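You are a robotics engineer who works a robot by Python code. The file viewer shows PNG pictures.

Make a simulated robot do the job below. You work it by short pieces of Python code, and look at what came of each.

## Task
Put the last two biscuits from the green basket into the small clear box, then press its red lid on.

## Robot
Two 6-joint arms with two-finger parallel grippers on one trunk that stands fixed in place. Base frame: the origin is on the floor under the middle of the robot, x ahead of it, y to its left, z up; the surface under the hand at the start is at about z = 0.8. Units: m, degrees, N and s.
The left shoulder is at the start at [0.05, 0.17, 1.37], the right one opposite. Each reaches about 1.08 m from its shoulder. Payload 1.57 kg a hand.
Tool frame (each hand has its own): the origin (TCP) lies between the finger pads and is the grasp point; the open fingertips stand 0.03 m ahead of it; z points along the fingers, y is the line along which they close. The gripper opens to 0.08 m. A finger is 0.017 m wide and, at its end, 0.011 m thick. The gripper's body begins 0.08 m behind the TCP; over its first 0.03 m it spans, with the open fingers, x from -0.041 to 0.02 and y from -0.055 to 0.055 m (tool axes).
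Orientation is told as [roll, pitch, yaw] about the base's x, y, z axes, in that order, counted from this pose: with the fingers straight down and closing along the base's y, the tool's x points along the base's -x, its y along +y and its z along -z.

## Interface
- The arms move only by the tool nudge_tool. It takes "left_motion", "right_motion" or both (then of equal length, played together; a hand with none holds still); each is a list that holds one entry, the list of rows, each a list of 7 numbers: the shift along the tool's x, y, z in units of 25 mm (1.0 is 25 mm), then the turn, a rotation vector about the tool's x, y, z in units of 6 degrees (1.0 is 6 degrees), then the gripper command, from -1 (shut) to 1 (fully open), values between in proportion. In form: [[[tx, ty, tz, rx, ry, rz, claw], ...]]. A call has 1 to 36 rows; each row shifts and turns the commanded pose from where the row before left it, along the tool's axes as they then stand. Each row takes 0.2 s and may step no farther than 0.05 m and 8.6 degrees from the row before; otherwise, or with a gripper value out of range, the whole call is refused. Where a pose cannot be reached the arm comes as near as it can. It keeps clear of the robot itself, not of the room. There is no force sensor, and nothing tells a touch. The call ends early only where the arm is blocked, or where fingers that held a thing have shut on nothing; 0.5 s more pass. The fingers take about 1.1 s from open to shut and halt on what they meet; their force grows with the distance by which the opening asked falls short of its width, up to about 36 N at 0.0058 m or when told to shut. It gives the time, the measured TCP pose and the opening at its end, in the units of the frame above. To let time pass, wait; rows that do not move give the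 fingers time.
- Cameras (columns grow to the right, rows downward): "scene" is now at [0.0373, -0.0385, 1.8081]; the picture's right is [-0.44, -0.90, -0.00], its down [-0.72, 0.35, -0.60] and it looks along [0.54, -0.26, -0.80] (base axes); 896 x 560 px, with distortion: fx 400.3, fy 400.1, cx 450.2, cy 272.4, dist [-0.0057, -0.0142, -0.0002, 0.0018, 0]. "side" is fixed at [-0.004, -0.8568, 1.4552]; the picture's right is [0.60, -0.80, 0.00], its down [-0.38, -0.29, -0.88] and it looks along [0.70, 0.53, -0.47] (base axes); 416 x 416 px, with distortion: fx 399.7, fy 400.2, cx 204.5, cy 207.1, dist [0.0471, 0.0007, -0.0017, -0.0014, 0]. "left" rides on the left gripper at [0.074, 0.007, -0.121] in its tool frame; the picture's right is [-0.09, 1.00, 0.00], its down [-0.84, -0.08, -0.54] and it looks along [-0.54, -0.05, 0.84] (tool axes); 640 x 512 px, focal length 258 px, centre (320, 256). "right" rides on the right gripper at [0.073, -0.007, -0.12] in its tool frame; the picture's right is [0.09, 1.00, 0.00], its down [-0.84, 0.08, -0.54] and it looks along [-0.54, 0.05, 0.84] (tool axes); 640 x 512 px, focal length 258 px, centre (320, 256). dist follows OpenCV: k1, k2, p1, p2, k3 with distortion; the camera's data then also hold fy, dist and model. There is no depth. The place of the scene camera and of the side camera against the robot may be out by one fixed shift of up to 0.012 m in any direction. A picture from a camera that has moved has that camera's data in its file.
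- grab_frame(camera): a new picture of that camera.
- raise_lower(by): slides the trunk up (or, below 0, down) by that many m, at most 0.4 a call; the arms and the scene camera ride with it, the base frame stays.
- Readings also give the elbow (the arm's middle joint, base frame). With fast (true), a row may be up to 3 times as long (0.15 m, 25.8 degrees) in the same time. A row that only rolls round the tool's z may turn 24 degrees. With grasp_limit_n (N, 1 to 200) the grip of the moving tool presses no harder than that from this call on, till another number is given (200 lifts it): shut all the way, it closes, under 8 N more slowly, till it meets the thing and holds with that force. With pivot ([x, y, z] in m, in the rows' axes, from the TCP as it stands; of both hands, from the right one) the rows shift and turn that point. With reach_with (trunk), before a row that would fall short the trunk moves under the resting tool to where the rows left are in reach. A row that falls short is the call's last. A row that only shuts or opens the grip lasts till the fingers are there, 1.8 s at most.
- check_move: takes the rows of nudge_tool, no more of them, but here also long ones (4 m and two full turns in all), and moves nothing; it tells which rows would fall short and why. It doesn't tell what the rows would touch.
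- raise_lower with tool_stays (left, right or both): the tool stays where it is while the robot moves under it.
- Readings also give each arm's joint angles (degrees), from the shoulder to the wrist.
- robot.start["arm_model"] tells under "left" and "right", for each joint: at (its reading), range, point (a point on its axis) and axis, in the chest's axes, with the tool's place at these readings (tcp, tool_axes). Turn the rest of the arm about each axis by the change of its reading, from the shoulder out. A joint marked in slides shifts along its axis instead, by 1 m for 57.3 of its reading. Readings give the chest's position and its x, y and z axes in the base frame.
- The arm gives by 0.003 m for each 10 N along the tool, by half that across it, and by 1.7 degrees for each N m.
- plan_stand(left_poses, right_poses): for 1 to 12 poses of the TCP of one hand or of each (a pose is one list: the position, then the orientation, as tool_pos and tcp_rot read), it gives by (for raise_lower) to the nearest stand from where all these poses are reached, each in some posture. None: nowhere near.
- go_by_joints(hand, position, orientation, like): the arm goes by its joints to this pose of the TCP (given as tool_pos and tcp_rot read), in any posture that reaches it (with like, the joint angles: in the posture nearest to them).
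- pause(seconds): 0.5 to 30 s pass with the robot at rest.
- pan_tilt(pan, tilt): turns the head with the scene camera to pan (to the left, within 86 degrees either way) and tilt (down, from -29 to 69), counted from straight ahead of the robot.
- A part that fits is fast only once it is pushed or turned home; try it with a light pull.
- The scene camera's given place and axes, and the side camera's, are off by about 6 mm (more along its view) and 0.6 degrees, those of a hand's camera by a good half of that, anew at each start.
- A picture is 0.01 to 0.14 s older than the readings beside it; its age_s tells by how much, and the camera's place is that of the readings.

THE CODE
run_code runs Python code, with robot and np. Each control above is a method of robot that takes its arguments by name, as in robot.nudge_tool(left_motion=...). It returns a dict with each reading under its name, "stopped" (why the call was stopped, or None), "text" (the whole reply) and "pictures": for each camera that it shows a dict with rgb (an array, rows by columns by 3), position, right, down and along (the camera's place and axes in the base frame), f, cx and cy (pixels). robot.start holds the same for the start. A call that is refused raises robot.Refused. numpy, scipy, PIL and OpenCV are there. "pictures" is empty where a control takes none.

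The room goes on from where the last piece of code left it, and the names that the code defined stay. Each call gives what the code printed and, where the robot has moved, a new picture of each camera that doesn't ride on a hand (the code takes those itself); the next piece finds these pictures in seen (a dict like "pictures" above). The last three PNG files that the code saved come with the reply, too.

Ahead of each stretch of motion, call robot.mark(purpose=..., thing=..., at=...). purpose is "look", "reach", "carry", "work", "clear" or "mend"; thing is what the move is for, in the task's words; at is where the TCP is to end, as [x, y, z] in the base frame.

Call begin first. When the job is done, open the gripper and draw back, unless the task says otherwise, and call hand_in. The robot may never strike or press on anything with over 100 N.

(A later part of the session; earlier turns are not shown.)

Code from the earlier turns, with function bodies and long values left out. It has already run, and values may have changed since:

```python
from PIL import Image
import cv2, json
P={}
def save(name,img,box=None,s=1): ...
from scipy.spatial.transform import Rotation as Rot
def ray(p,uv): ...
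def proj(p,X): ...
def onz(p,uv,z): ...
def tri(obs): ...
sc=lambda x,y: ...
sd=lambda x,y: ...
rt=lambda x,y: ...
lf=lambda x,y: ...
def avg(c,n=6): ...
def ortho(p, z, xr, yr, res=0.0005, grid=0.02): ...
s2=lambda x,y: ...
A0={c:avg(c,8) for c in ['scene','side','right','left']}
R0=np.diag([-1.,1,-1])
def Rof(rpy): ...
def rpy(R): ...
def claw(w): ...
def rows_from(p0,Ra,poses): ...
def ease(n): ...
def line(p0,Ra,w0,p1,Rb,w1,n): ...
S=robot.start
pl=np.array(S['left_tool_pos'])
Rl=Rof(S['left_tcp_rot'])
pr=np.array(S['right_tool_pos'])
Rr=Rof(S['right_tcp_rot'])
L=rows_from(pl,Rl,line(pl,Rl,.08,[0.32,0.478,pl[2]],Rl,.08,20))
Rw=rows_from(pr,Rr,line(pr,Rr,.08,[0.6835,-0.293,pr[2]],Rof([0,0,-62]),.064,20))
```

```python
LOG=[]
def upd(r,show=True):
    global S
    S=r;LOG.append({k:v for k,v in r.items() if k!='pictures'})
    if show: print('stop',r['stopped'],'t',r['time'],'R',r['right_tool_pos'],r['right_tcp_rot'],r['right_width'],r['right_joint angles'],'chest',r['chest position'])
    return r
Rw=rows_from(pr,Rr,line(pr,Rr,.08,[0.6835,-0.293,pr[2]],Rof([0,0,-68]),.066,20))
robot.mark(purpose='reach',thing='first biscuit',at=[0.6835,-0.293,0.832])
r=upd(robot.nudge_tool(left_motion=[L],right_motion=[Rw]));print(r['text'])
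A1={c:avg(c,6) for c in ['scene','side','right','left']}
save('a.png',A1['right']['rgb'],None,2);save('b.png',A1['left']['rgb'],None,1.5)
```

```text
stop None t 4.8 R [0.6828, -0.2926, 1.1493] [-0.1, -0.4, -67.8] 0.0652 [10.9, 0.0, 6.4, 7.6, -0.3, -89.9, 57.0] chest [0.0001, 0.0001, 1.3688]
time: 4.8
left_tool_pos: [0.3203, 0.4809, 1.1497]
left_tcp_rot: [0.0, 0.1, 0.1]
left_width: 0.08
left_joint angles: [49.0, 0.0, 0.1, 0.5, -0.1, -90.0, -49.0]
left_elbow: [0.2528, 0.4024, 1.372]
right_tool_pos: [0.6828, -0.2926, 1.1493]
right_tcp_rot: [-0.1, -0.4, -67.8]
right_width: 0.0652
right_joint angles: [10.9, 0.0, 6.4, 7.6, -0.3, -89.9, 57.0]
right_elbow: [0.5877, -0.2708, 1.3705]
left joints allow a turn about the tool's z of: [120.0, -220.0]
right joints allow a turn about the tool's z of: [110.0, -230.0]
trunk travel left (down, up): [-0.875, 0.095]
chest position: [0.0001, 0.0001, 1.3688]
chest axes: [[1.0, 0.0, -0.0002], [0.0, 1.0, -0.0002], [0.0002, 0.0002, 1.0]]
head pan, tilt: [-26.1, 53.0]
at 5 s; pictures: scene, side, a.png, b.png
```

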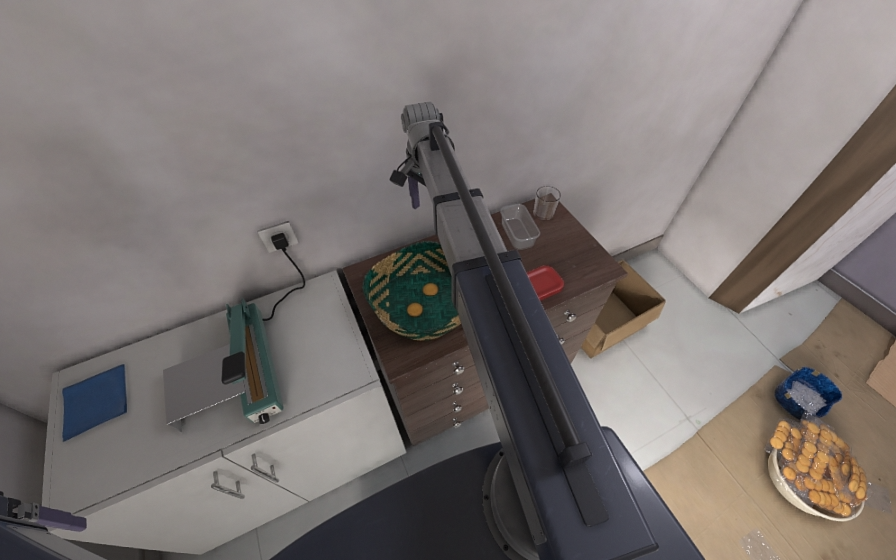

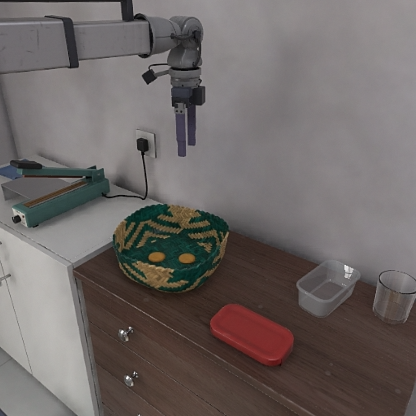

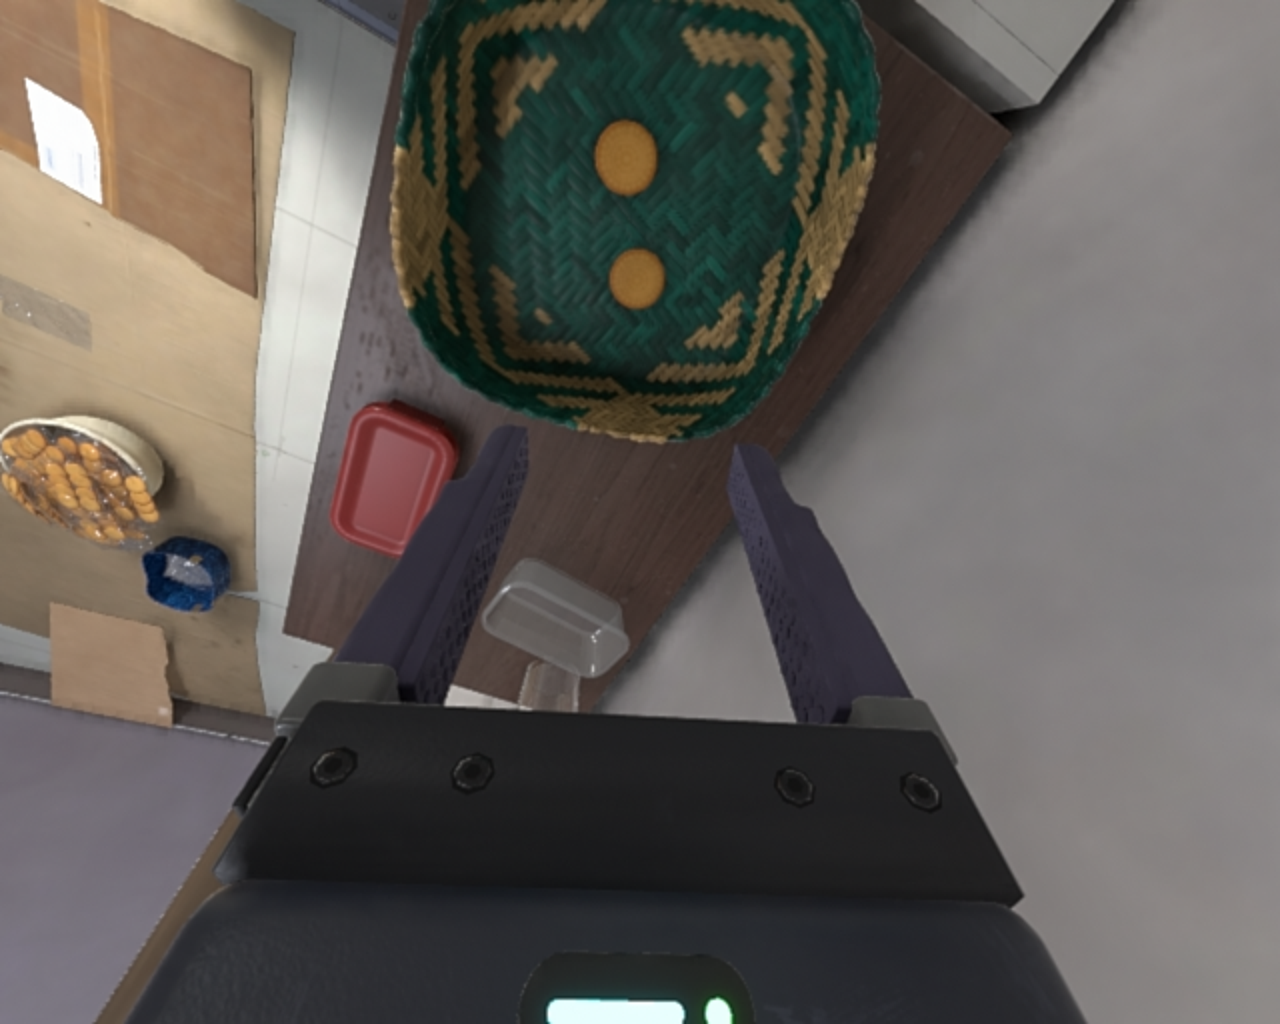

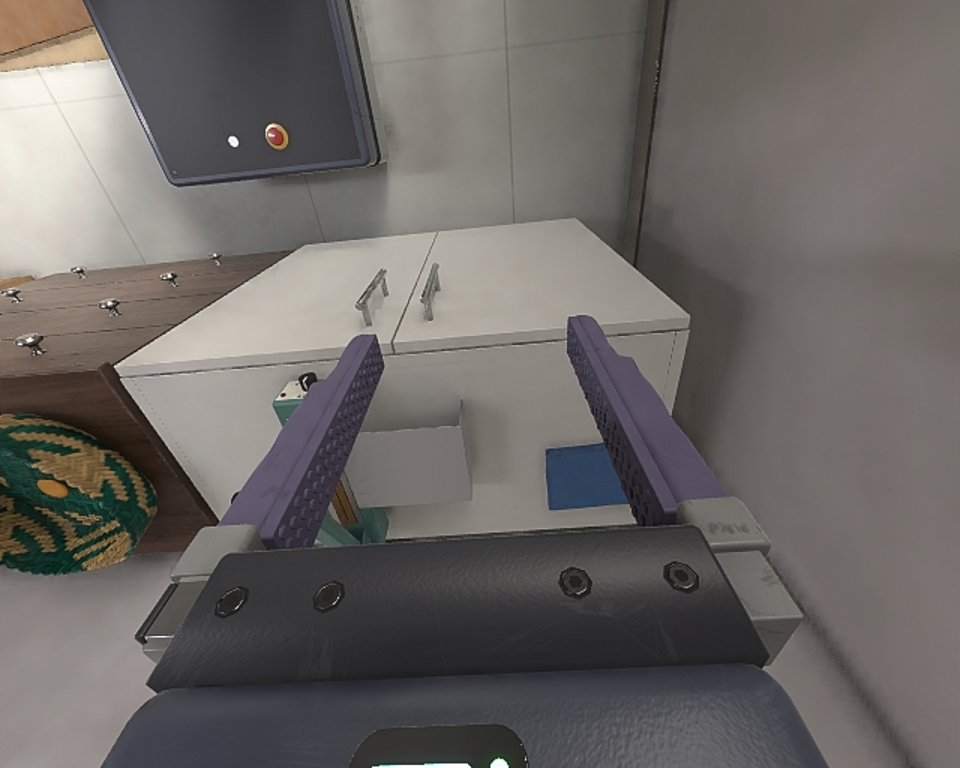

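```python
def blob(p,X,rad=0.034):
    # sub-pixel outline of an orange disc round X -> pixel points
    im=p['rgb'].astype(np.float32); s=(im[...,0]-im[...,2])
    pts=[]
    for a in np.radians(np.arange(0,360,6)):
        rs=np.linspace(0.012,rad,80)
        uv=proj(p,np.array(X)+np.outer(rs,[np.cos(a),np.sin(a),0])).astype(np.float32)
        if uv.min()<1: continue
        v=cv2.remap(s,uv[:,0][None],uv[:,1][None],cv2.INTER_LINEAR)[0]
        hi=v[:10].mean();lo=v[-10:].mean()
        if hi-lo<30: continue
        th=(hi+lo)/2;i=np.argmax(v<th)
        if i==0: continue
        f=(v[i-1]-th)/(v[i-1]-v[i]);pts.append(uv[i-1]*(1-f)+uv[i]*f)
    return np.array(pts)
from scipy.optimize import least_squares
def fitdisc(ps,X):
    obs=[(p,blob(p,X)) for p in ps]
    rays=[[ray(p,u) for u in U] for p,U in obs]
    O=np.array([o for R in rays for o,v in R]);V=np.array([v for R in rays for o,v in R])
    def f(q):
        W=O+V*((q[2]-O[:,2])/V[:,2])[:,None];return np.hypot(W[:,0]-q[0],W[:,1]-q[1])-q[3]
    s=least_squares(f,[*X,0.023],loss='soft_l1',f_scale=0.0005);return s.x,np.std(s.fun)
b1=[0.6835,-0.293,0.805];b2=[0.639,-0.2235,0.805]
for b in (b1,b2): print(fitdisc([A0['right'],A1['right']],b),fitdisc([A0['right'],A1['right'],A0['left']],b))
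r=upd(robot.raise_lower(by=-0.275))
A2={c:avg(c,6) for c in ['scene','side','right']}
for b in (b1,b2): print(fitdisc([A2['right'],A1['right']],b),fitdisc([A0['right'],A1['right'],A2['right']],b))
save('a.png',A2['right']['rgb'],None,2);save('b.png',A1['right']['rgb'],(150,185,250,290),9);save('c.png',A2['scene']['rgb'],(320,80,680,280),3.5)
```

```text
(array([ 0.6812, -0.2919,  0.8055,  0.0233]), np.float64(0.0020670227383776684)) (array([ 0.6836, -0.2929,  0.8052,  0.0234]), np.float64(0.002394467876182573))
(array([ 0.6361, -0.2218,  0.8043,  0.0232]), np.float64(0.002023652689102378)) (array([ 0.6387, -0.223 ,  0.8044,  0.0232]), np.float64(0.002291374542235537))
stop None t 8.6 R [0.6838, -0.2938, 0.8736] [-0.1, -0.4, -67.8] 0.0652 [10.9, 0.0, 6.4, 7.6, -0.3, -89.9, 56.9] chest [0.0012, -0.0004, 1.0932]
(array([ 0.6783, -0.29  ,  0.8129,  0.0224]), np.float64(0.00042290986796536935)) (array([ 0.6797, -0.2921,  0.8066,  0.023 ]), np.float64(0.0018934715727619961))
(array([ 0.6338, -0.2215,  0.802 ,  0.0235]), np.float64(0.0006961967087109206)) (array([ 0.6348, -0.2223,  0.8055,  0.0231]), np.float64(0.001869516352116013))
at 9 s; pictures: scene, side, a.png, b.png, c.png
```

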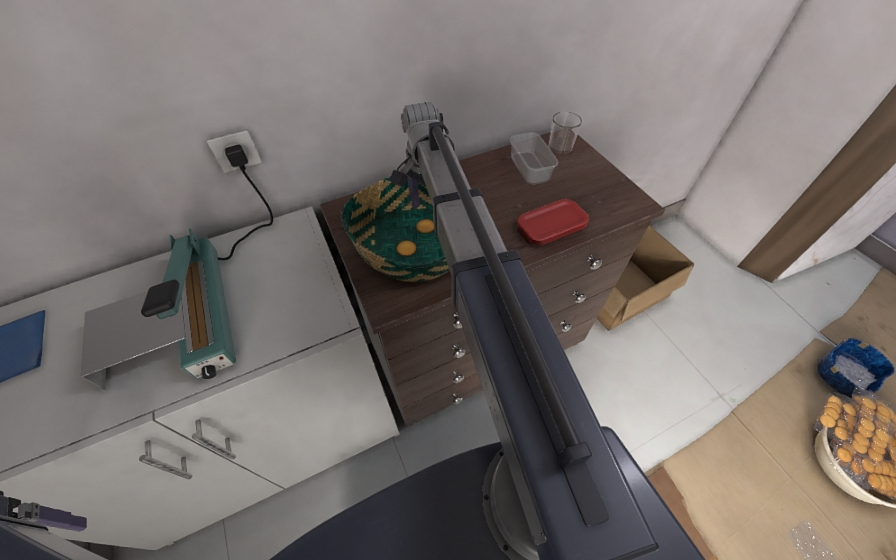

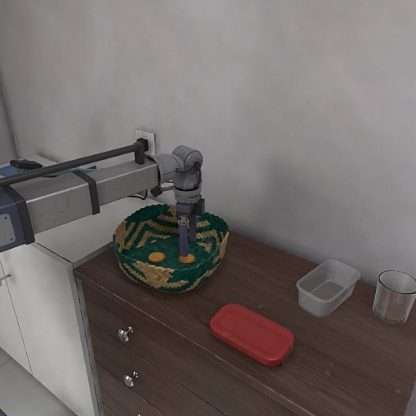

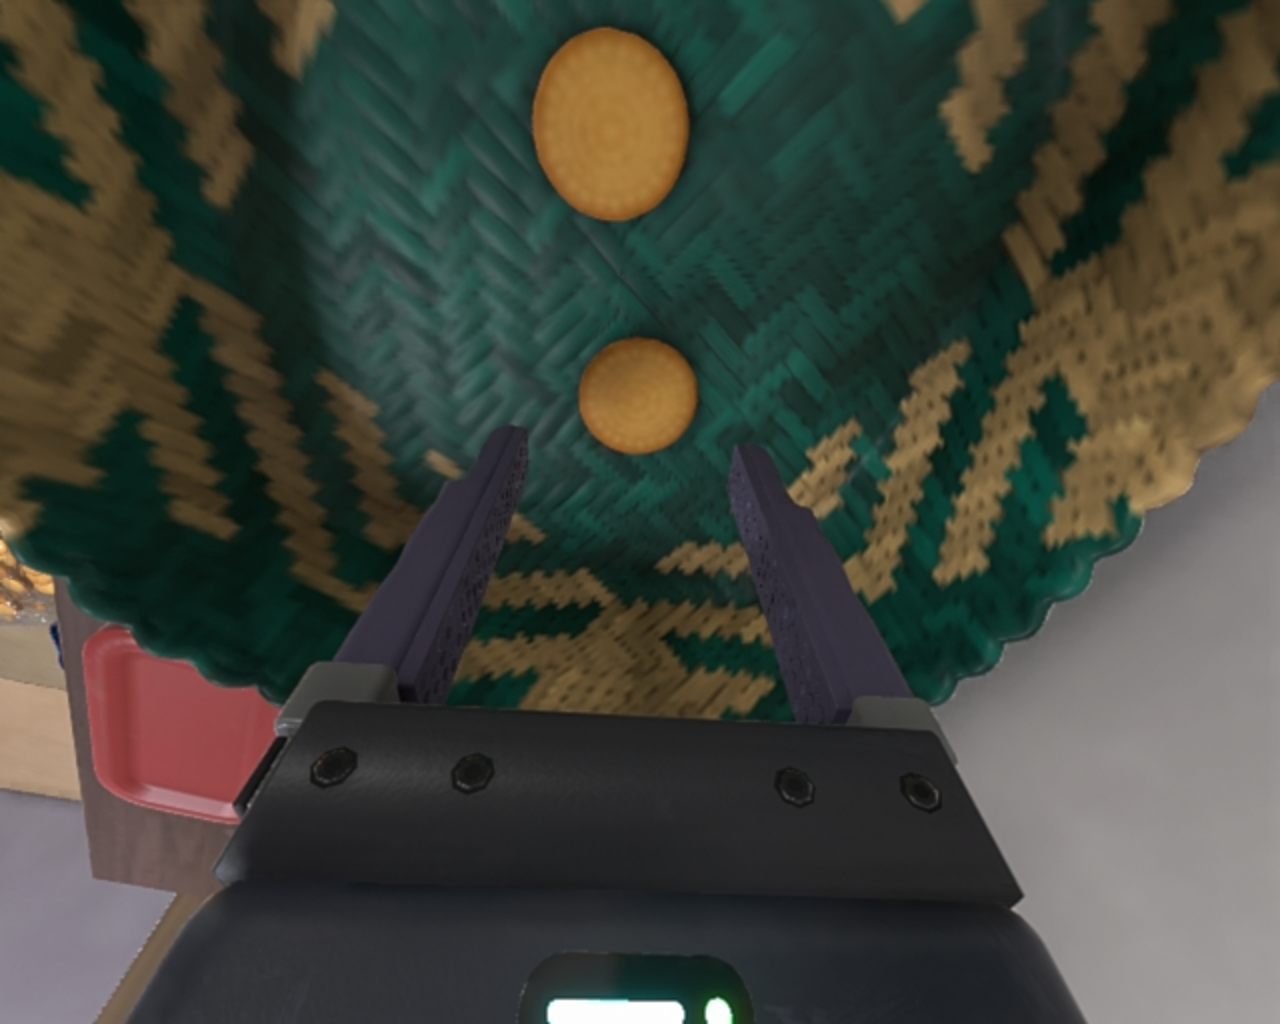

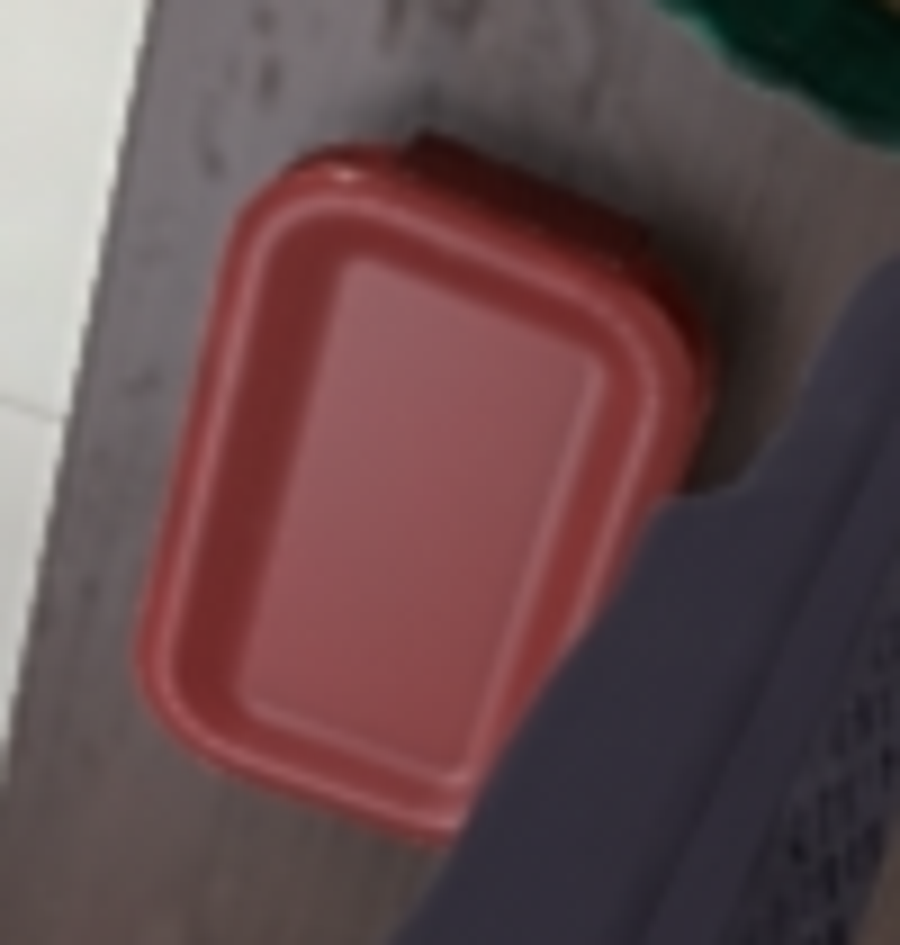

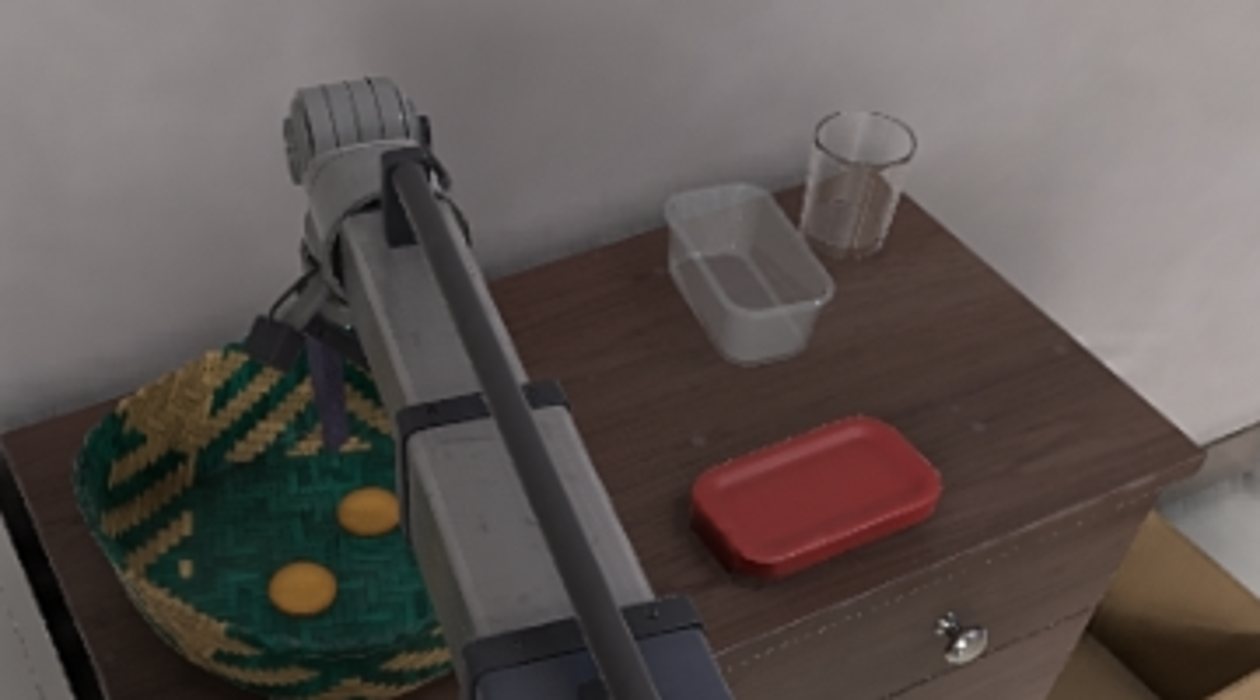

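```python
def tcp(r): return np.array(r['right_tool_pos']),Rof(r['right_tcp_rot'])
ST={'A0':robot.start,'A1':LOG[0],'A2':LOG[1]}
for n,A in zip(ST,[A0,A1,A2]):
    p,R=tcp(ST[n]);c=A['right']
    print(R.T@(c['position']-p),R.T@c['right'],R.T@c['along'])
def over(p,polys,box,s,cols=None):
    im=np.array(Image.fromarray(p['rgb']).crop(box).resize((int((box[2]-box[0])*s),int((box[3]-box[1])*s)),Image.BICUBIC))
    for i,X in enumerate(polys):
        uv=(proj(p,X)+.5-np.array(box[:2]))*s
        col=(cols or [(0,255,0),(255,255,0),(0,255,255),(255,0,255)])[i%(len(cols) if cols else 4)]
        if len(uv)==1: cv2.circle(im,tuple(uv[0].astype(int)),3,col,-1)
        else: cv2.polylines(im,[(uv*16).astype(np.int32)],False,col,1,cv2.LINE_AA,4)
    return im
p,R=tcp(robot.start)
pol=[p+np.array([[.0085,s*.04,-.07],[.0085,s*.04,.03],[-.0085,s*.04,.03],[-.0085,s*.04,-.07]])@R.T for s in (1,-1)]
q=dict(A0['right']);q['rgb']=np.clip(255*(q['rgb']/255.)**0.6,0,255).astype(np.uint8)
save('a.png',over(q,pol,(140,190,490,380),4))
save('b.png',np.hstack([over(q,[],(220,200,270,270),14),over(q,[],(360,210,410,280),14)]))
save('c.png',np.hstack([ortho(A['right'],0.802,(0.56,0.78),(-0.35,-0.15),0.0005) for A in [A0,A1,A2]]))
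```

```text
[ 0.0734 -0.0074 -0.1222] [ 0.094   0.9956 -0.0003] [-0.5401  0.0513  0.8401]
[ 0.0733 -0.0061 -0.1215] [ 0.0915  0.9958 -0.0015] [-0.537   0.0506  0.8421]
[ 0.0734 -0.0083 -0.1221] [0.091  0.9959 0.0012] [-0.539   0.0483  0.8409]
at 9 s; pictures: a.png, b.png, c.png
```

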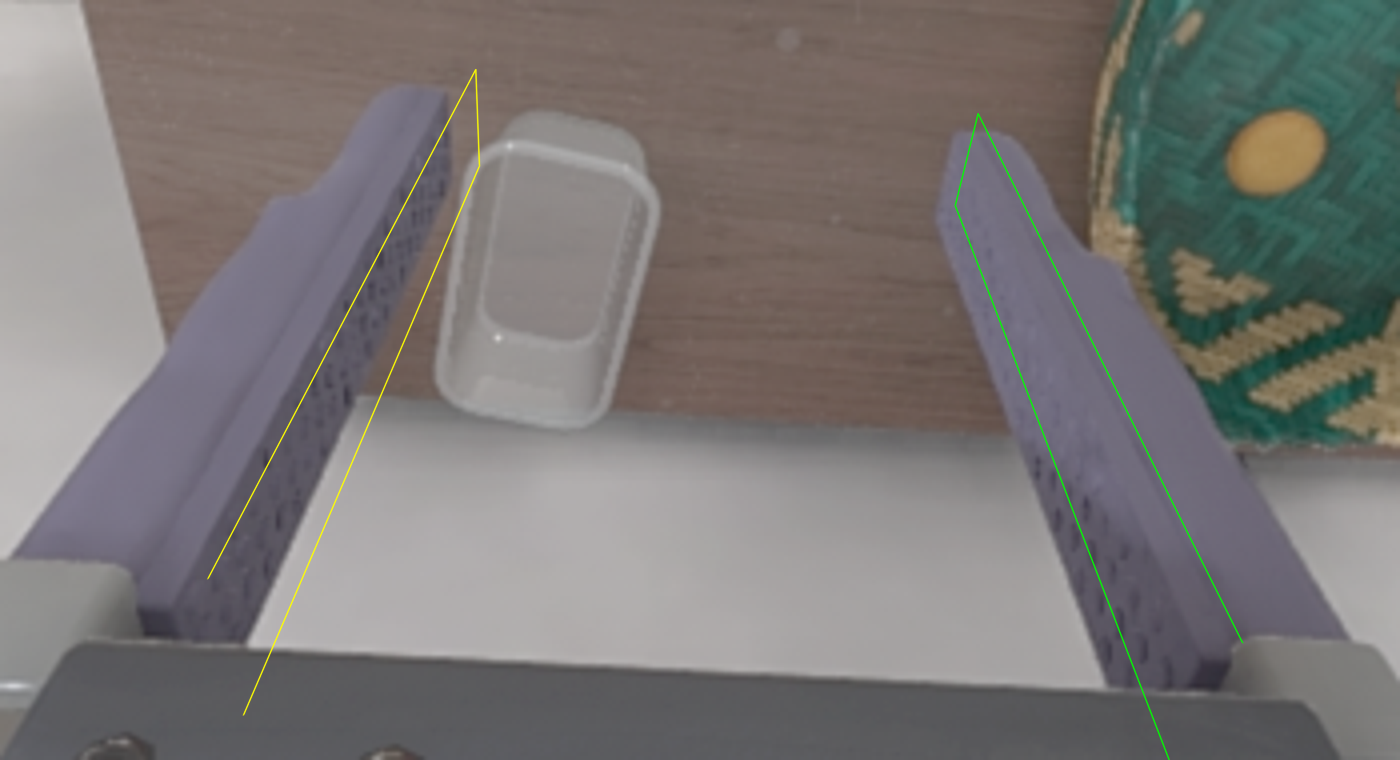

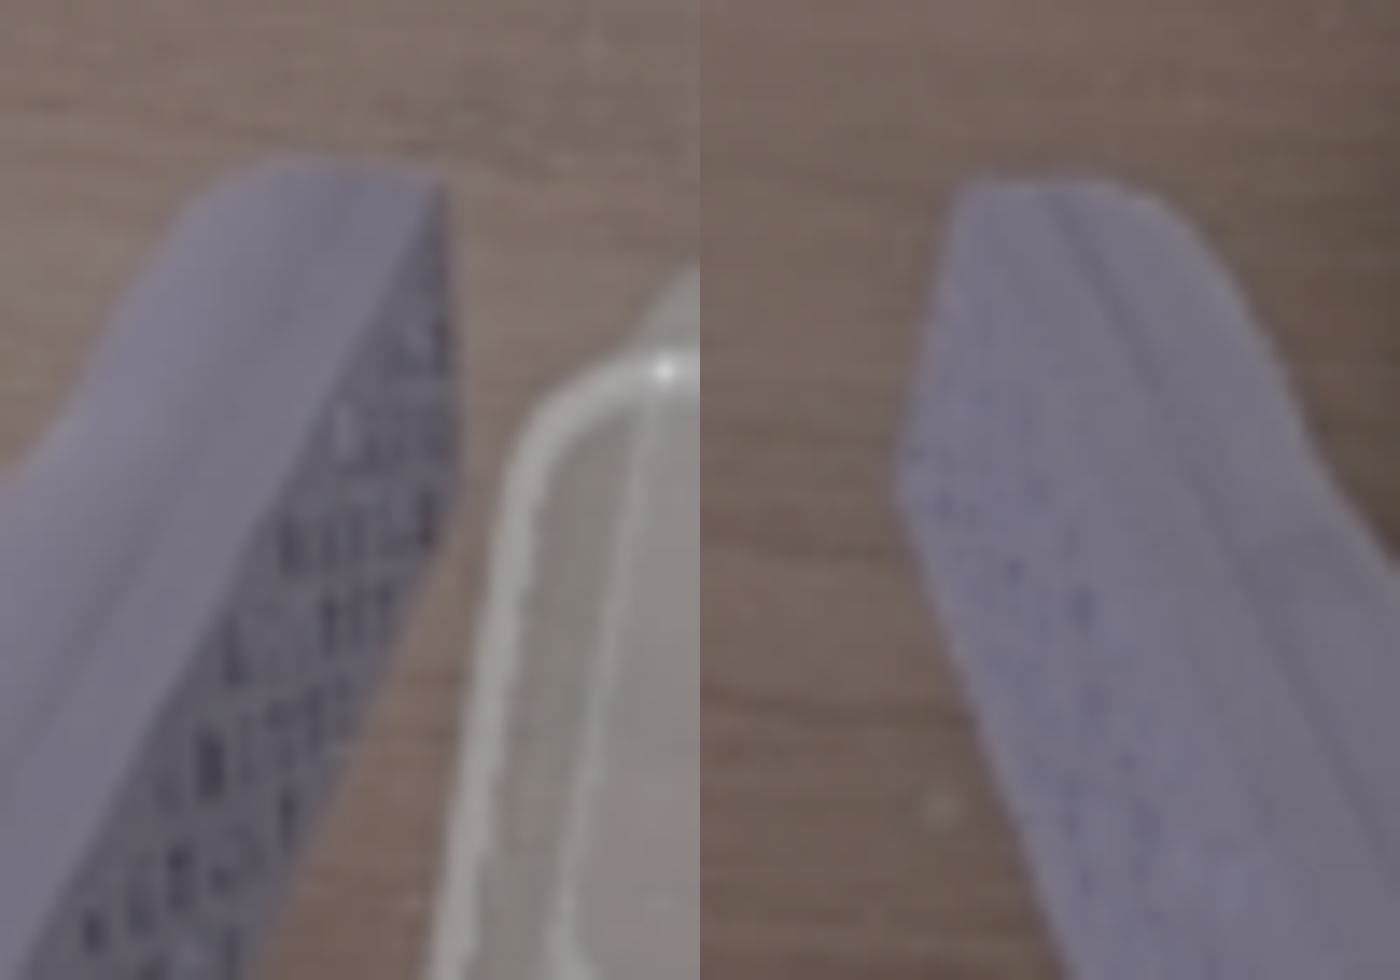

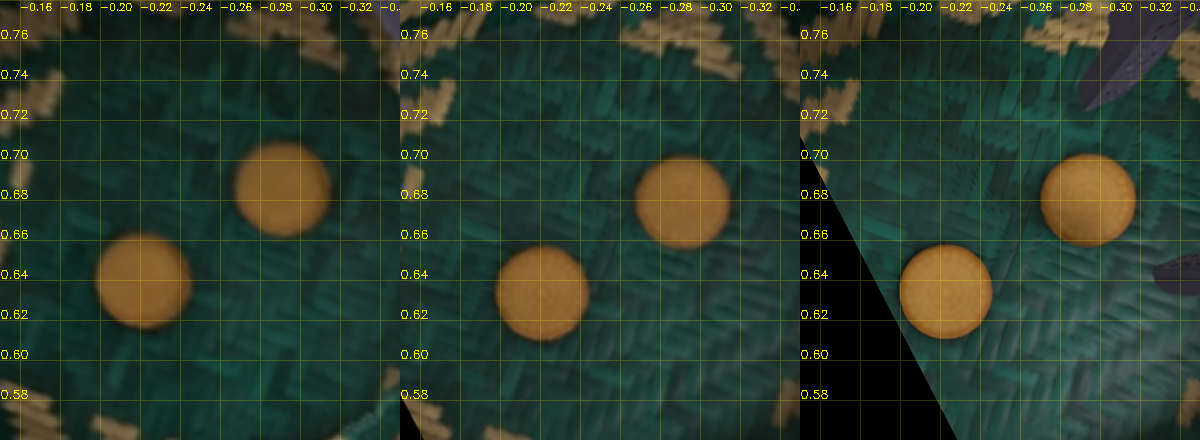

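```python
for A in (A0,A1,A2): print([A['right'][k] for k in ('position','right','along')], A['scene']['position'],A['scene']['along'])
def Rc(p):
    M=np.array([p['right'],p['down'],p['along']]).T;u,_,vt=np.linalg.svd(M);return u@vt
def fproj(p,X):
    C=(np.atleast_2d(X)-p['position'])@np.array([p['right'],p['down'],p['along']]).T
    x=C[:,0]/C[:,2];y=C[:,1]/C[:,2]
    if 'dist' in p:
        k1,k2,p1,p2,k3=p['dist'];r2=x*x+y*y;k=1+k1*r2+k2*r2*r2
        x,y=x*k+2*p1*x*y+p2*(r2+2*x*x),y*k+p1*(r2+2*y*y)+2*p2*x*y
    return np.stack([x*p['f']+p['cx'],y*p.get('fy',p['f'])+p['cy']],1)
def corr(p,d):
    R=Rc(p);q=dict(p);q['position']=p['position']+R@d[:3];R2=R@Rot.from_rotvec(d[3:6]).as_matrix()
    q['right'],q['down'],q['along']=R2.T;q['cx']=p['cx']-.5;q['cy']=p['cy']-.5;return q
def patch(p,X,h,res):
    g=np.arange(-h,h+1)*res;a,b=np.meshgrid(g,g)
    uv=fproj(p,np.stack([X[0]+a.ravel(),X[1]+b.ravel(),np.full(a.size,X[2])],1)).astype(np.float32)
    H,W=p['rgb'].shape[:2]
    if uv.min()<1 or uv[:,0].max()>W-2 or uv[:,1].max()>H-2: return None
    return cv2.remap(p['rgb'].astype(np.float32),uv[:,0].reshape(a.shape),uv[:,1].reshape(a.shape),cv2.INTER_CUBIC)
def centre(p,X):
    U=blob(p,X);W=np.array([onz(p,u,X[2]) for u in U])
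    s=least_squares(lambda q:np.hypot(W[:,0]-q[0],W[:,1]-q[1])-q[2],[X[0],X[1],.023]);return fproj(p,[s.x[0],s.x[1],X[2]])[0]
VIEWS={'r0':('right',A0['right']),'r1':('right',A1['right']),'r2':('right',A2['right']),'l0':('left',A0['left']),'l1':('left',A1['left']),'s0':('scene',A0['scene']),'s1':('scene',A1['scene']),'s2':('scene',A2['scene']),'d':('side',A0['side'])}
# look at hand-picked landmarks in every view
LM={'fr':(0.474,-0.872,0.797),'fl':(0.474,-0.068,0.797),'bl':(0.886,-0.068,0.797),'spot':(0.648,-0.543,0.797),'dotA':(0.70,-0.156,0.806),'dotB':(0.615,-0.352,0.806),'wb':(0.886,-0.051,0.807),'wf':(0.479,-0.05,0.807)}
rowsI=[]
for n,X in LM.items():
    row=[]
    for v,(c,p) in VIEWS.items():
        u=fproj(p,X)[0].round().astype(int);H,W=p['rgb'].shape[:2]
        if -5<u[0]<W+5 and -5<u[1]<H+5:
            im=np.array(Image.fromarray(p['rgb']).crop((u[0]-12,u[1]-12,u[0]+13,u[1]+13)).resize((150,150),Image.BICUBIC));im=(255*(im/255.)**.7).astype(np.uint8)
            cv2.putText(im,f'{n} {v} {u[0]},{u[1]}',(2,10),0,0.38,(255,255,0));cv2.circle(im,(75,75),1,(255,0,0),-1)
        else: im=np.zeros((150,150,3),np.uint8)
        row.append(im)
    rowsI.append(np.hstack(row))
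save('a.png',np.vstack(rowsI))
```

```text
[array([ 0.479 , -0.5918,  1.27  ]), array([-0.094 ,  0.9956,  0.0005]), array([ 0.5386,  0.0513, -0.841 ])] [ 0.0373 -0.0385  1.8081] [ 0.5395 -0.2645 -0.7993]
[array([ 0.6493, -0.2262,  1.2703]), array([ 0.8874,  0.461 , -0.0009]), array([ 0.2506, -0.4841, -0.8384])] [ 0.0365 -0.037   1.8081] [ 0.5399 -0.2651 -0.7989]
[array([ 0.6482, -0.2281,  0.9952]), array([ 0.8877,  0.4605, -0.0036]), array([ 0.2492, -0.4868, -0.8372])] [ 0.0364 -0.0371  1.533 ] [ 0.5399 -0.2651 -0.7989]
at 9 s; pictures: a.png
```

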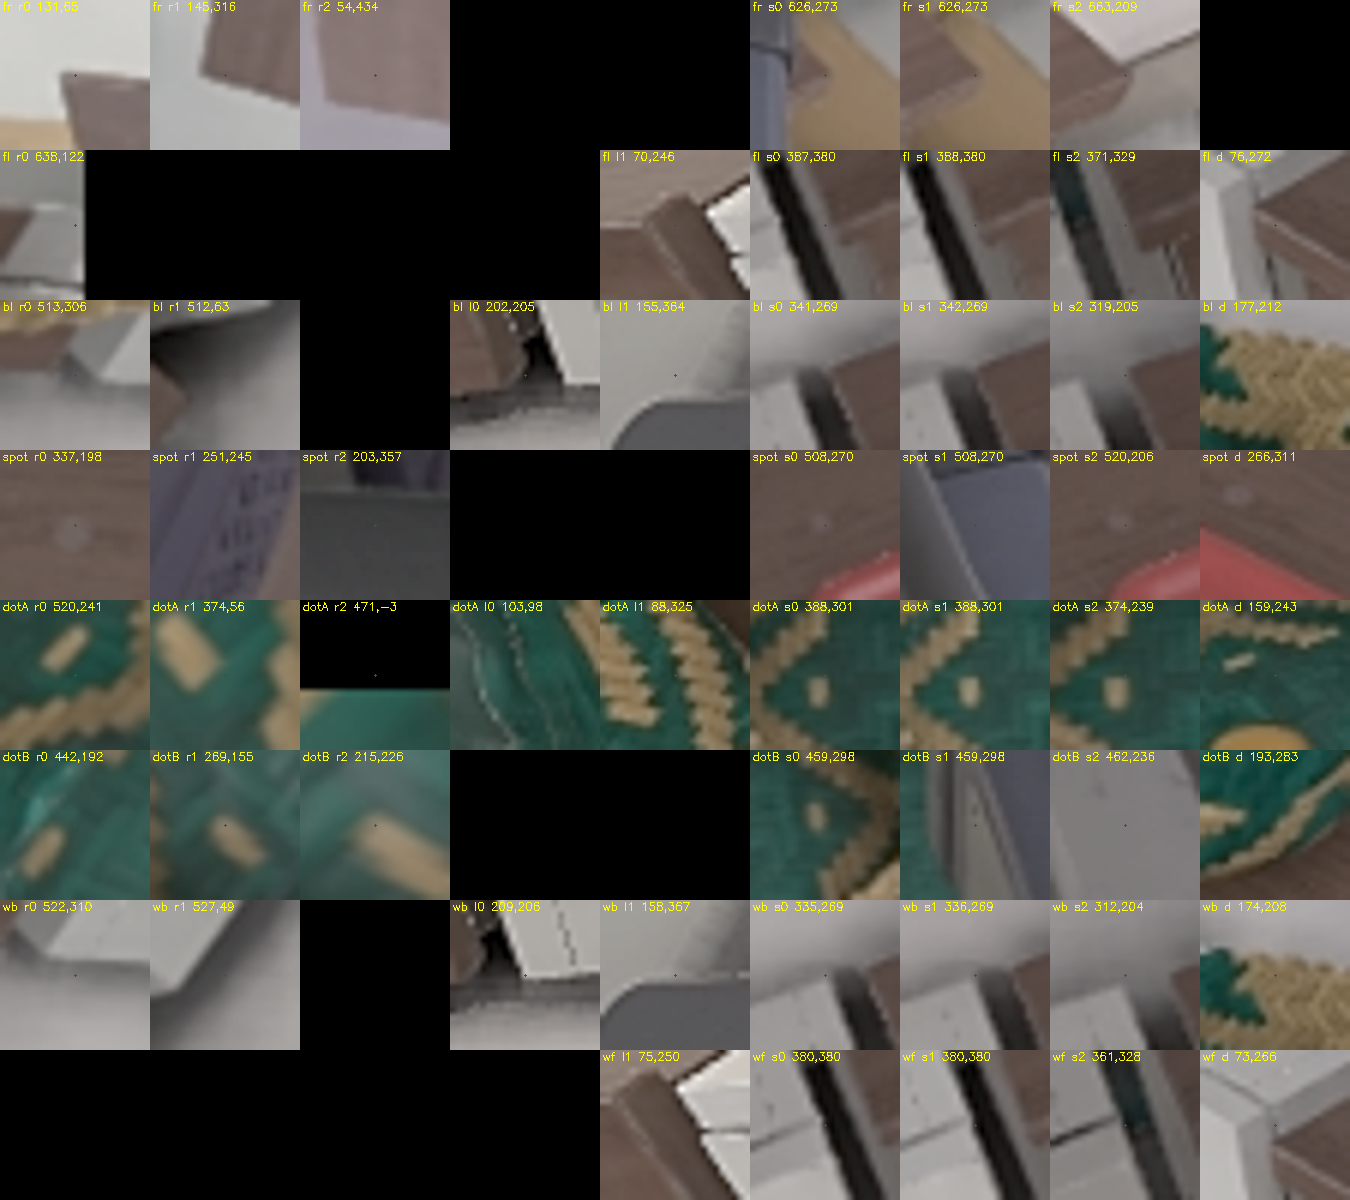

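```python
OBS={'fr':{'r0':(128.67,64.67),'r1':(140.67,316),'r2':(45.67,438.33),'s0':(627.2,271.7),'s1':(627.3,271.7),'s2':(664.3,207.5)},
'fl':{'r0':(631.5,119.2),'l1':(64.3,246.2),'s0':(389.2,380.2),'s2':(373.3,330.3),'d':(72.5,268.5)},
'bl':{'r1':(505.3,67.7),'l0':(198.2,207.8),'s0':(342.3,267.2),'s2':(320.2,203.3)},
'spot':{'r0':(336.3,199.3),'s0':(507.2,269.5),'s2':(518.7,205.3),'d':(259.8,306)},
'dotA':{'r0':(518.5,236.7),'r1':(367.7,52.7),'s0':(386.8,303.8),'s1':(387,303.8),'s2':(372.5,242),'d':(153,240.7)},
'dotB':{'r0':(436.5,196.5),'r1':(271,157.8),'r2':(221,231.5),'s0':(457.7,296.7)},
'wb':{'r0':(517.3,307.2),'r1':(518.5,52.7),'l0':(209.2,206.7),'s0':(336,268.5),'s2':(311.2,205.3)},
'wf':{'l1':(75.2,244),'s0':(377.5,379.3),'s2':(359.3,326.5),'d':(72.2,262.2)},
'spot3':{'d':sd(951,772)[1],'r0':rt(458,290)[1],'s2':(320+979/3.5-.5,80+426/3.5-.5)},
'spot4':{'d':sd(1232,845)[1],'r0':rt(329,328)[1],'s2':(320+1061/3.5-.5,80+350/3.5-.5)},
'spot2':{'d':sd(222,479)[1],'r0':rt(969,254)[1],'s0':sc(497,664)[1]}}
for n,b in (('b1',b1),('b2',b2)):
    OBS[n]={}
    for v in ['r0','r1','r2','l0','s0','s1','d']+(['s2'] if n=='b2' else []):
        X=np.array(b)
        if v=='d': X=onz(*(sd(388,311) if n=='b1' else sd(267,307)),0.805)
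        if v[0]=='s': X=X+[0,.005,0]
        OBS[n][v]=centre(VIEWS[v][1],X)
FING=[((.0085,-.04,.03),(251.3,212.2)),((-.0085,-.04,.03),(252.6,235.2)),((.0085,.04,.03),(378.1,222.2)),((-.0085,.04,.03),(373.3,244.5))]
def mount(pairs):
    ts=[];Rs=[]
    for st,c in pairs:
        p,R=tcp(st);ts.append(R.T@(c['position']-p));Rs.append(R.T@Rc(c))
    M=Rot.from_matrix(Rs).mean().as_matrix();q={k:A0['right'][k] for k in('f','cx','cy')};q['position']=np.mean(ts,0);q['right'],q['down'],q['along']=M.T;return q
PAIRS=[(robot.start,A0['right']),(LOG[0],A1['right']),(LOG[1],A2['right'])]
def bundle(verbose=True):
    global CAL,CV,PT,MNT
    cams=['right','left','scene','side'];vs=list(VIEWS);ns=list(OBS);M=mount(PAIRS)
    X0=np.array([tri([(VIEWS[v][1],u) for v,u in OBS[n].items()])[0] for n in ns])
    def un(x):
        return dict(zip(cams,x[:24].reshape(4,6))),dict(zip(vs,x[24:24+6*len(vs)].reshape(-1,6))),dict(zip(ns,x[24+6*len(vs):].reshape(-1,3)))
    p0,Ra=tcp(robot.start)
    def f(x):
        C,D,X=un(x);V={v:corr(VIEWS[v][1],C[VIEWS[v][0]]+D[v]) for v in vs};e=[]
        for n in ns:
            for v,u in OBS[n].items(): e+=list((fproj(V[v],X[n])[0]-u)/(0.25 if n in('b1','b2') else 0.45))
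        m=corr(M,C['right'])
        for T,u in FING: e+=list((fproj(m,T)[0]-u)/1.2)
        for T,u in [((0,.045,.03),(246,200.5)),((0,-.045,.03),(291.5,216.5))]: e+=list((fproj(V['d'],p0+Ra@np.array(T))[0]-u)/0.8)
        for c in cams: e+=list(C[c]/(([.003]*3+[.006]*3) if c in('left','right') else ([.009]*3+[.01]*3)))
        for v in vs: e+=list(D[v]/(([.0007]*3+[.0017]*3) if v[0] in 'rl' else ([.0003]*3+[.0004]*3)))
        zs=[X[n][2] for n in ns if n in('fr','fl','bl') or n.startswith('spot')];e+=list((np.array(zs)-np.mean(zs))/0.0005)
        return np.array(e)
    s=least_squares(f,np.r_[np.zeros(24+6*len(vs)),X0.ravel()],loss='soft_l1',f_scale=1.5,x_scale=0.001)
    CAL,D,PT=un(s.x);CV={v:corr(VIEWS[v][1],CAL[VIEWS[v][0]]+D[v]) for v in vs};MNT=corr(M,CAL['right'])
    sig=un(np.sqrt(np.diag(np.linalg.inv(s.jac.T@s.jac))))
    print('rms',np.sqrt(np.mean(s.fun**2)))
    for c in cams: print(c,CAL[c],sig[0][c])
    if verbose:
        for n in ns: print(n,PT[n],sig[2][n],{v:np.round(fproj(CV[v],PT[n])[0]-u,1).tolist() for v,u in OBS[n].items()})
        print([fproj(MNT,T)[0]-u for T,u in FING])
bundle()
def tcp_from(c):
    R=Rc(c)@Rc(MNT).T;return c['position']-R@MNT['position'],R
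for v in('r0','r1','r2'):
    p,R=tcp_from(CV[v]);print(v,p,rpy(R))
# basket floor height by photo-consistency
for X in [(0.66,-0.26),(0.63,-0.28),(0.70,-0.24),(0.725,-0.28),(0.645,-0.315),(0.68,-0.20),(0.60,-0.245)]:
    out=[]
    for a,b in(('r0','r2'),('r0','r1'),('l0','r2'),('r0','l0')):
        best=[]
        for z in np.arange(0.79,0.815,0.0005):
            pa=patch(CV[a],(*X,z),14,0.001);pb=patch(CV[b],(*X,z),14,0.001)
            if pa is None or pb is None: continue
            g=[cv2.GaussianBlur(q[...,1],(0,0),1.5)-cv2.GaussianBlur(q[...,1],(0,0),6) for q in(pa,pb)]
            best.append((round(float(np.corrcoef(g[0].ravel(),g[1].ravel())[0,1]),2)+1e-6*np.corrcoef(g[0].ravel(),g[1].ravel())[0,1],z))
        out.append(np.round(max(best),4).tolist() if best else None)
    print(X,out)
save('a.png',A0['left']['rgb'],(0,25,70,125),10);save('b.png',A0['side']['rgb'],(140,243,205,273),18)
```

```text
rms 1.2734884744716566
right [ 0.0029 -0.0023 -0.0005  0.0024  0.0038  0.0037] [0.0006 0.0006 0.0012 0.0023 0.0021 0.0027]
left [-0.0002 -0.0027  0.0008 -0.0009  0.0012  0.0038] [0.0022 0.0027 0.0022 0.0042 0.0035 0.0034]
scene [ 0.0041  0.001   0.0061  0.0002 -0.0038  0.0023] [0.0031 0.0035 0.0024 0.0028 0.0026 0.0024]
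side [ 0.0065  0.0022 -0.0001 -0.0063  0.0009 -0.0039] [0.0031 0.0034 0.0028 0.0039 0.0032 0.0032]
fr [ 0.4706 -0.8689  0.7982] [0.0016 0.0016 0.0016] {'r0': [-0.1, 0.4], 'r1': [0.2, 0.1], 'r2': [0.1, 0.0], 's0': [0.2, 0.7], 's1': [0.1, 0.7], 's2': [0.2, 0.9]}
fl [ 0.4698 -0.0738  0.7975] [0.0013 0.0014 0.0016] {'r0': [0.2, 0.5], 'l1': [-0.4, -0.6], 's0': [0.1, 0.3], 's2': [-0.4, -1.3], 'd': [0.1, 0.6]}
bl [ 0.886  -0.0732  0.7978] [0.0016 0.0012 0.0016] {'r1': [0.2, 0.6], 'l0': [-0.1, -0.6], 's0': [-0.1, 0.3], 's2': [-0.5, 0.2]}
spot [ 0.6476 -0.5384  0.7977] [0.0012 0.0009 0.0016] {'r0': [0.1, -0.0], 's0': [-0.1, -0.1], 's2': [0.2, -0.1], 'd': [0.0, 0.0]}
dotA [ 0.6933 -0.1524  0.8009] [0.0012 0.001  0.0018] {'r0': [-0.2, 0.1], 'r1': [-0.1, -0.3], 's0': [0.1, -0.1], 's1': [0.1, -0.2], 's2': [-0.1, 0.1], 'd': [0.3, -0.0]}
dotB [ 0.6234 -0.3513  0.8011] [0.0009 0.0009 0.0015] {'r0': [0.0, -0.4], 'r1': [-0.1, -0.2], 'r2': [0.1, 0.1], 's0': [-0.2, -0.2]}
wb [ 0.8871 -0.0518  0.7991] [0.0016 0.0012 0.0019] {'r0': [-0.3, 0.2], 'r1': [0.0, -0.2], 'l0': [-0.4, 0.3], 's0': [-0.5, 0.8], 's2': [0.2, 0.1]}
wf [ 0.4826 -0.0508  0.8034] [0.0017 0.0016 0.0021] {'l1': [0.5, 7.3], 's0': [1.5, -0.1], 's2': [0.5, 0.6], 'd': [-1.3, -0.4]}
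spot3 [ 0.5675 -0.734   0.7978] [0.0014 0.0012 0.0016] {'d': [-0.1, 0.1], 'r0': [-0.2, -0.1], 's2': [-0.4, 0.0]}
spot4 [ 0.6094 -0.8501  0.7976] [0.0017 0.0015 0.0016] {'d': [-0.2, -0.0], 'r0': [-0.1, -0.1], 's2': [0.0, -0.5]}
spot2 [ 0.5014 -0.3099  0.7976] [0.0011 0.0013 0.0016] {'d': [0.7, 0.3], 'r0': [0.7, -0.0], 's0': [0.2, -0.3]}
b1 [ 0.6824 -0.2871  0.8051] [0.0009 0.0008 0.0015] {'r0': [-0.0, -0.1], 'r1': [-0.1, 0.0], 'r2': [0.0, -0.0], 'l0': [-0.0, 0.1], 's0': [-0.1, -0.1], 's1': [-0.0, -0.1], 'd': [-0.0, 0.0]}
b2 [ 0.6374 -0.2172  0.8052] [0.0009 0.0009 0.0015] {'r0': [-0.1, 0.0], 'r1': [-0.1, 0.1], 'r2': [-0.0, -0.1], 'l0': [0.1, -0.1], 's0': [-0.0, -0.1], 's1': [0.1, -0.1], 'd': [0.1, -0.1], 's2': [-0.1, -0.0]}
[array([ 0.9387, -0.6482]), array([0.8944, 0.2261]), array([-0.3947, -0.3273]), array([-0.9101,  0.1236])]
r0 [ 0.5527 -0.5846  1.1484] [ 0.0269 -0.0093  0.0016]
r1 [ 0.6836 -0.2929  1.149 ] [ -0.0809  -0.3534 -67.8231]
r2 [ 0.6829 -0.293   0.8735] [ -0.1211  -0.3378 -67.7895]
(0.66, -0.26) [[0.76, 0.805], [0.88, 0.8035], [0.65, 0.807], [0.52, 0.807]]
(0.63, -0.28) [[0.83, 0.8035], [0.89, 0.803], None, None]
(0.7, -0.24) [[0.97, 0.8015], [0.97, 0.801], [0.89, 0.802], [0.89, 0.8015]]
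(0.725, -0.28) [[0.79, 0.8015], [0.96, 0.8015], [0.82, 0.802], [0.92, 0.802]]
(0.645, -0.315) [[0.54, 0.801], [0.83, 0.802], None, None]
(0.68, -0.2) [[0.94, 0.802], [0.93, 0.8015], [0.73, 0.801], [0.67, 0.8015]]
(0.6, -0.245) [[0.88, 0.8035], [0.93, 0.8035], None, None]
at 9 s; pictures: a.png, b.png
```

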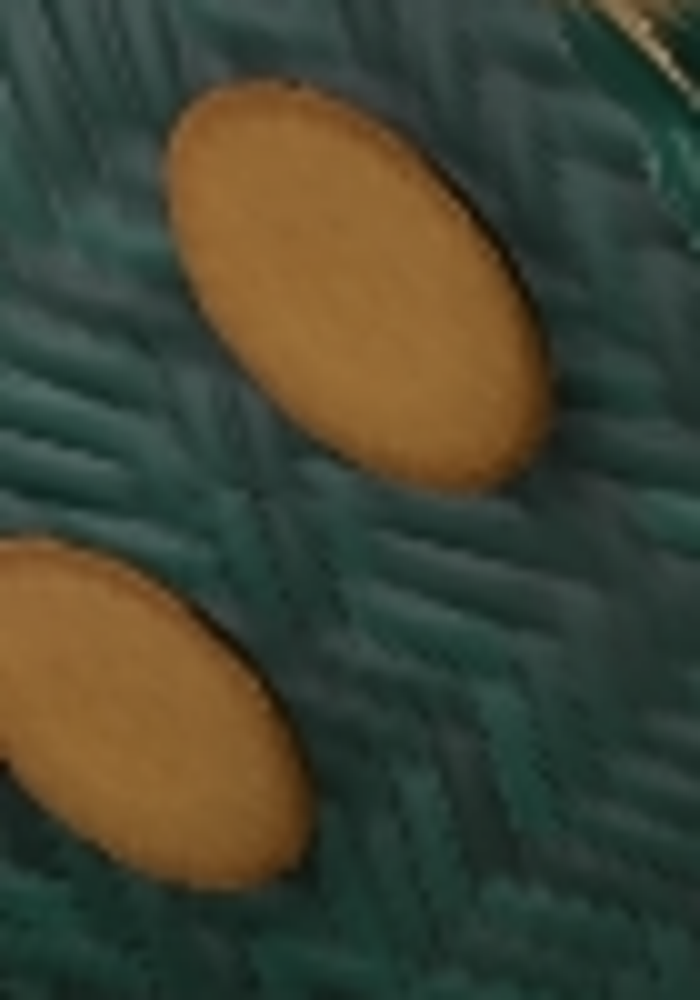

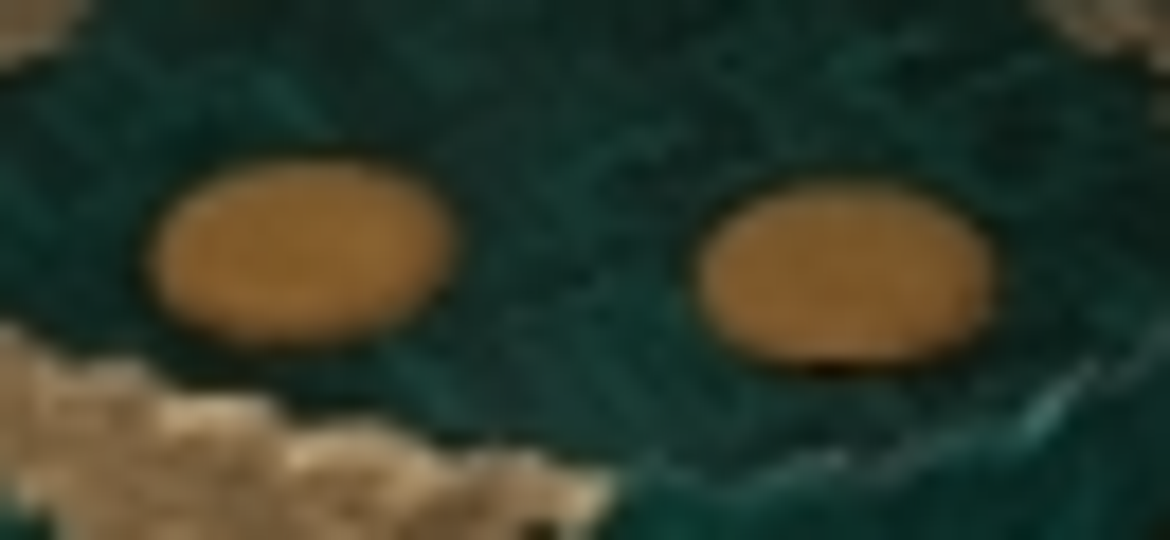

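```python
del OBS['wf']
def shots(n=5,cs=('scene','side','right')):
    A={c:avg(c,n) for c in cs};A['raw']=dict(A)
    for c in cs: A[c]=corr(A[c],CAL[c])
    A['S']=S
    if 'right' in cs:
        PAIRS.append((S,A['raw']['right']))
        p,R=tcp_from(A['right']);p2,R2=tcp(S);A['p']=(p+p2)/2;A['R']=Rot.from_matrix([R,R2]).mean().as_matrix()
        q=dict(A['right']);q['position']=A['p']+A['R']@MNT['position'];q['right'],q['down'],q['along']=(A['R']@Rc(MNT)).T;A['right']=q
        print('tcp est',A['p'],rpy(A['R']),'cam-based',p,'head z',A['raw']['scene']['position'][2])
    return A
def shift(d,w0,w1=None,n=None,dyaw=0,**k):
    p,R=tcp(S);d=np.array(d,float);w1=w0 if w1 is None else w1
    n=n or max(2,int(np.ceil(max(np.linalg.norm(d)/0.026,abs(dyaw)/5))))
    rows=rows_from(p,R,line(p,R,w0,p+d,Rot.from_euler('z',dyaw,degrees=True).as_matrix()@R,w1,n))
    return upd(robot.nudge_tool(right_motion=[rows],**k))
robot.mark(purpose='reach',thing='first biscuit',at=[0.6824,-0.2871,0.8317])
shift([-0.0008,0.0059,0],0.066)
upd(robot.raise_lower(by=-0.042))
A3=shots()
save('a.png',A3['right']['rgb'],(200,150,440,330),5)
print(fitdisc([A3['right'],CV['r0'],CV['l0']],PT['b1']))
```

```text
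stop None t 9.3 R [0.6828, -0.2857, 0.8759] [-0.1, -0.4, -67.8] 0.0652 [10.4, 0.0, 6.4, 7.5, -0.3, -89.9, 57.5] chest [0.0012, -0.0003, 1.0932]
stop the arm was blocked; the commanded pose is now the measured one t 10.6 R [0.6816, -0.2861, 0.8348] [0.0, -0.4, -67.8] 0.0652 [10.4, 0.0, 6.4, 7.5, -0.2, -89.9, 57.5] chest [-0.0001, 0.0008, 1.0537]
tcp est [ 0.6821 -0.2862  0.8336] [ -0.0694  -0.3998 -67.8028] cam-based [ 0.6826 -0.2864  0.8325] head z 1.4927
(array([ 0.6827, -0.2868,  0.8052,  0.023 ]), np.float64(0.0005151961426972248))
at 11 s; pictures: scene, side, a.png
```

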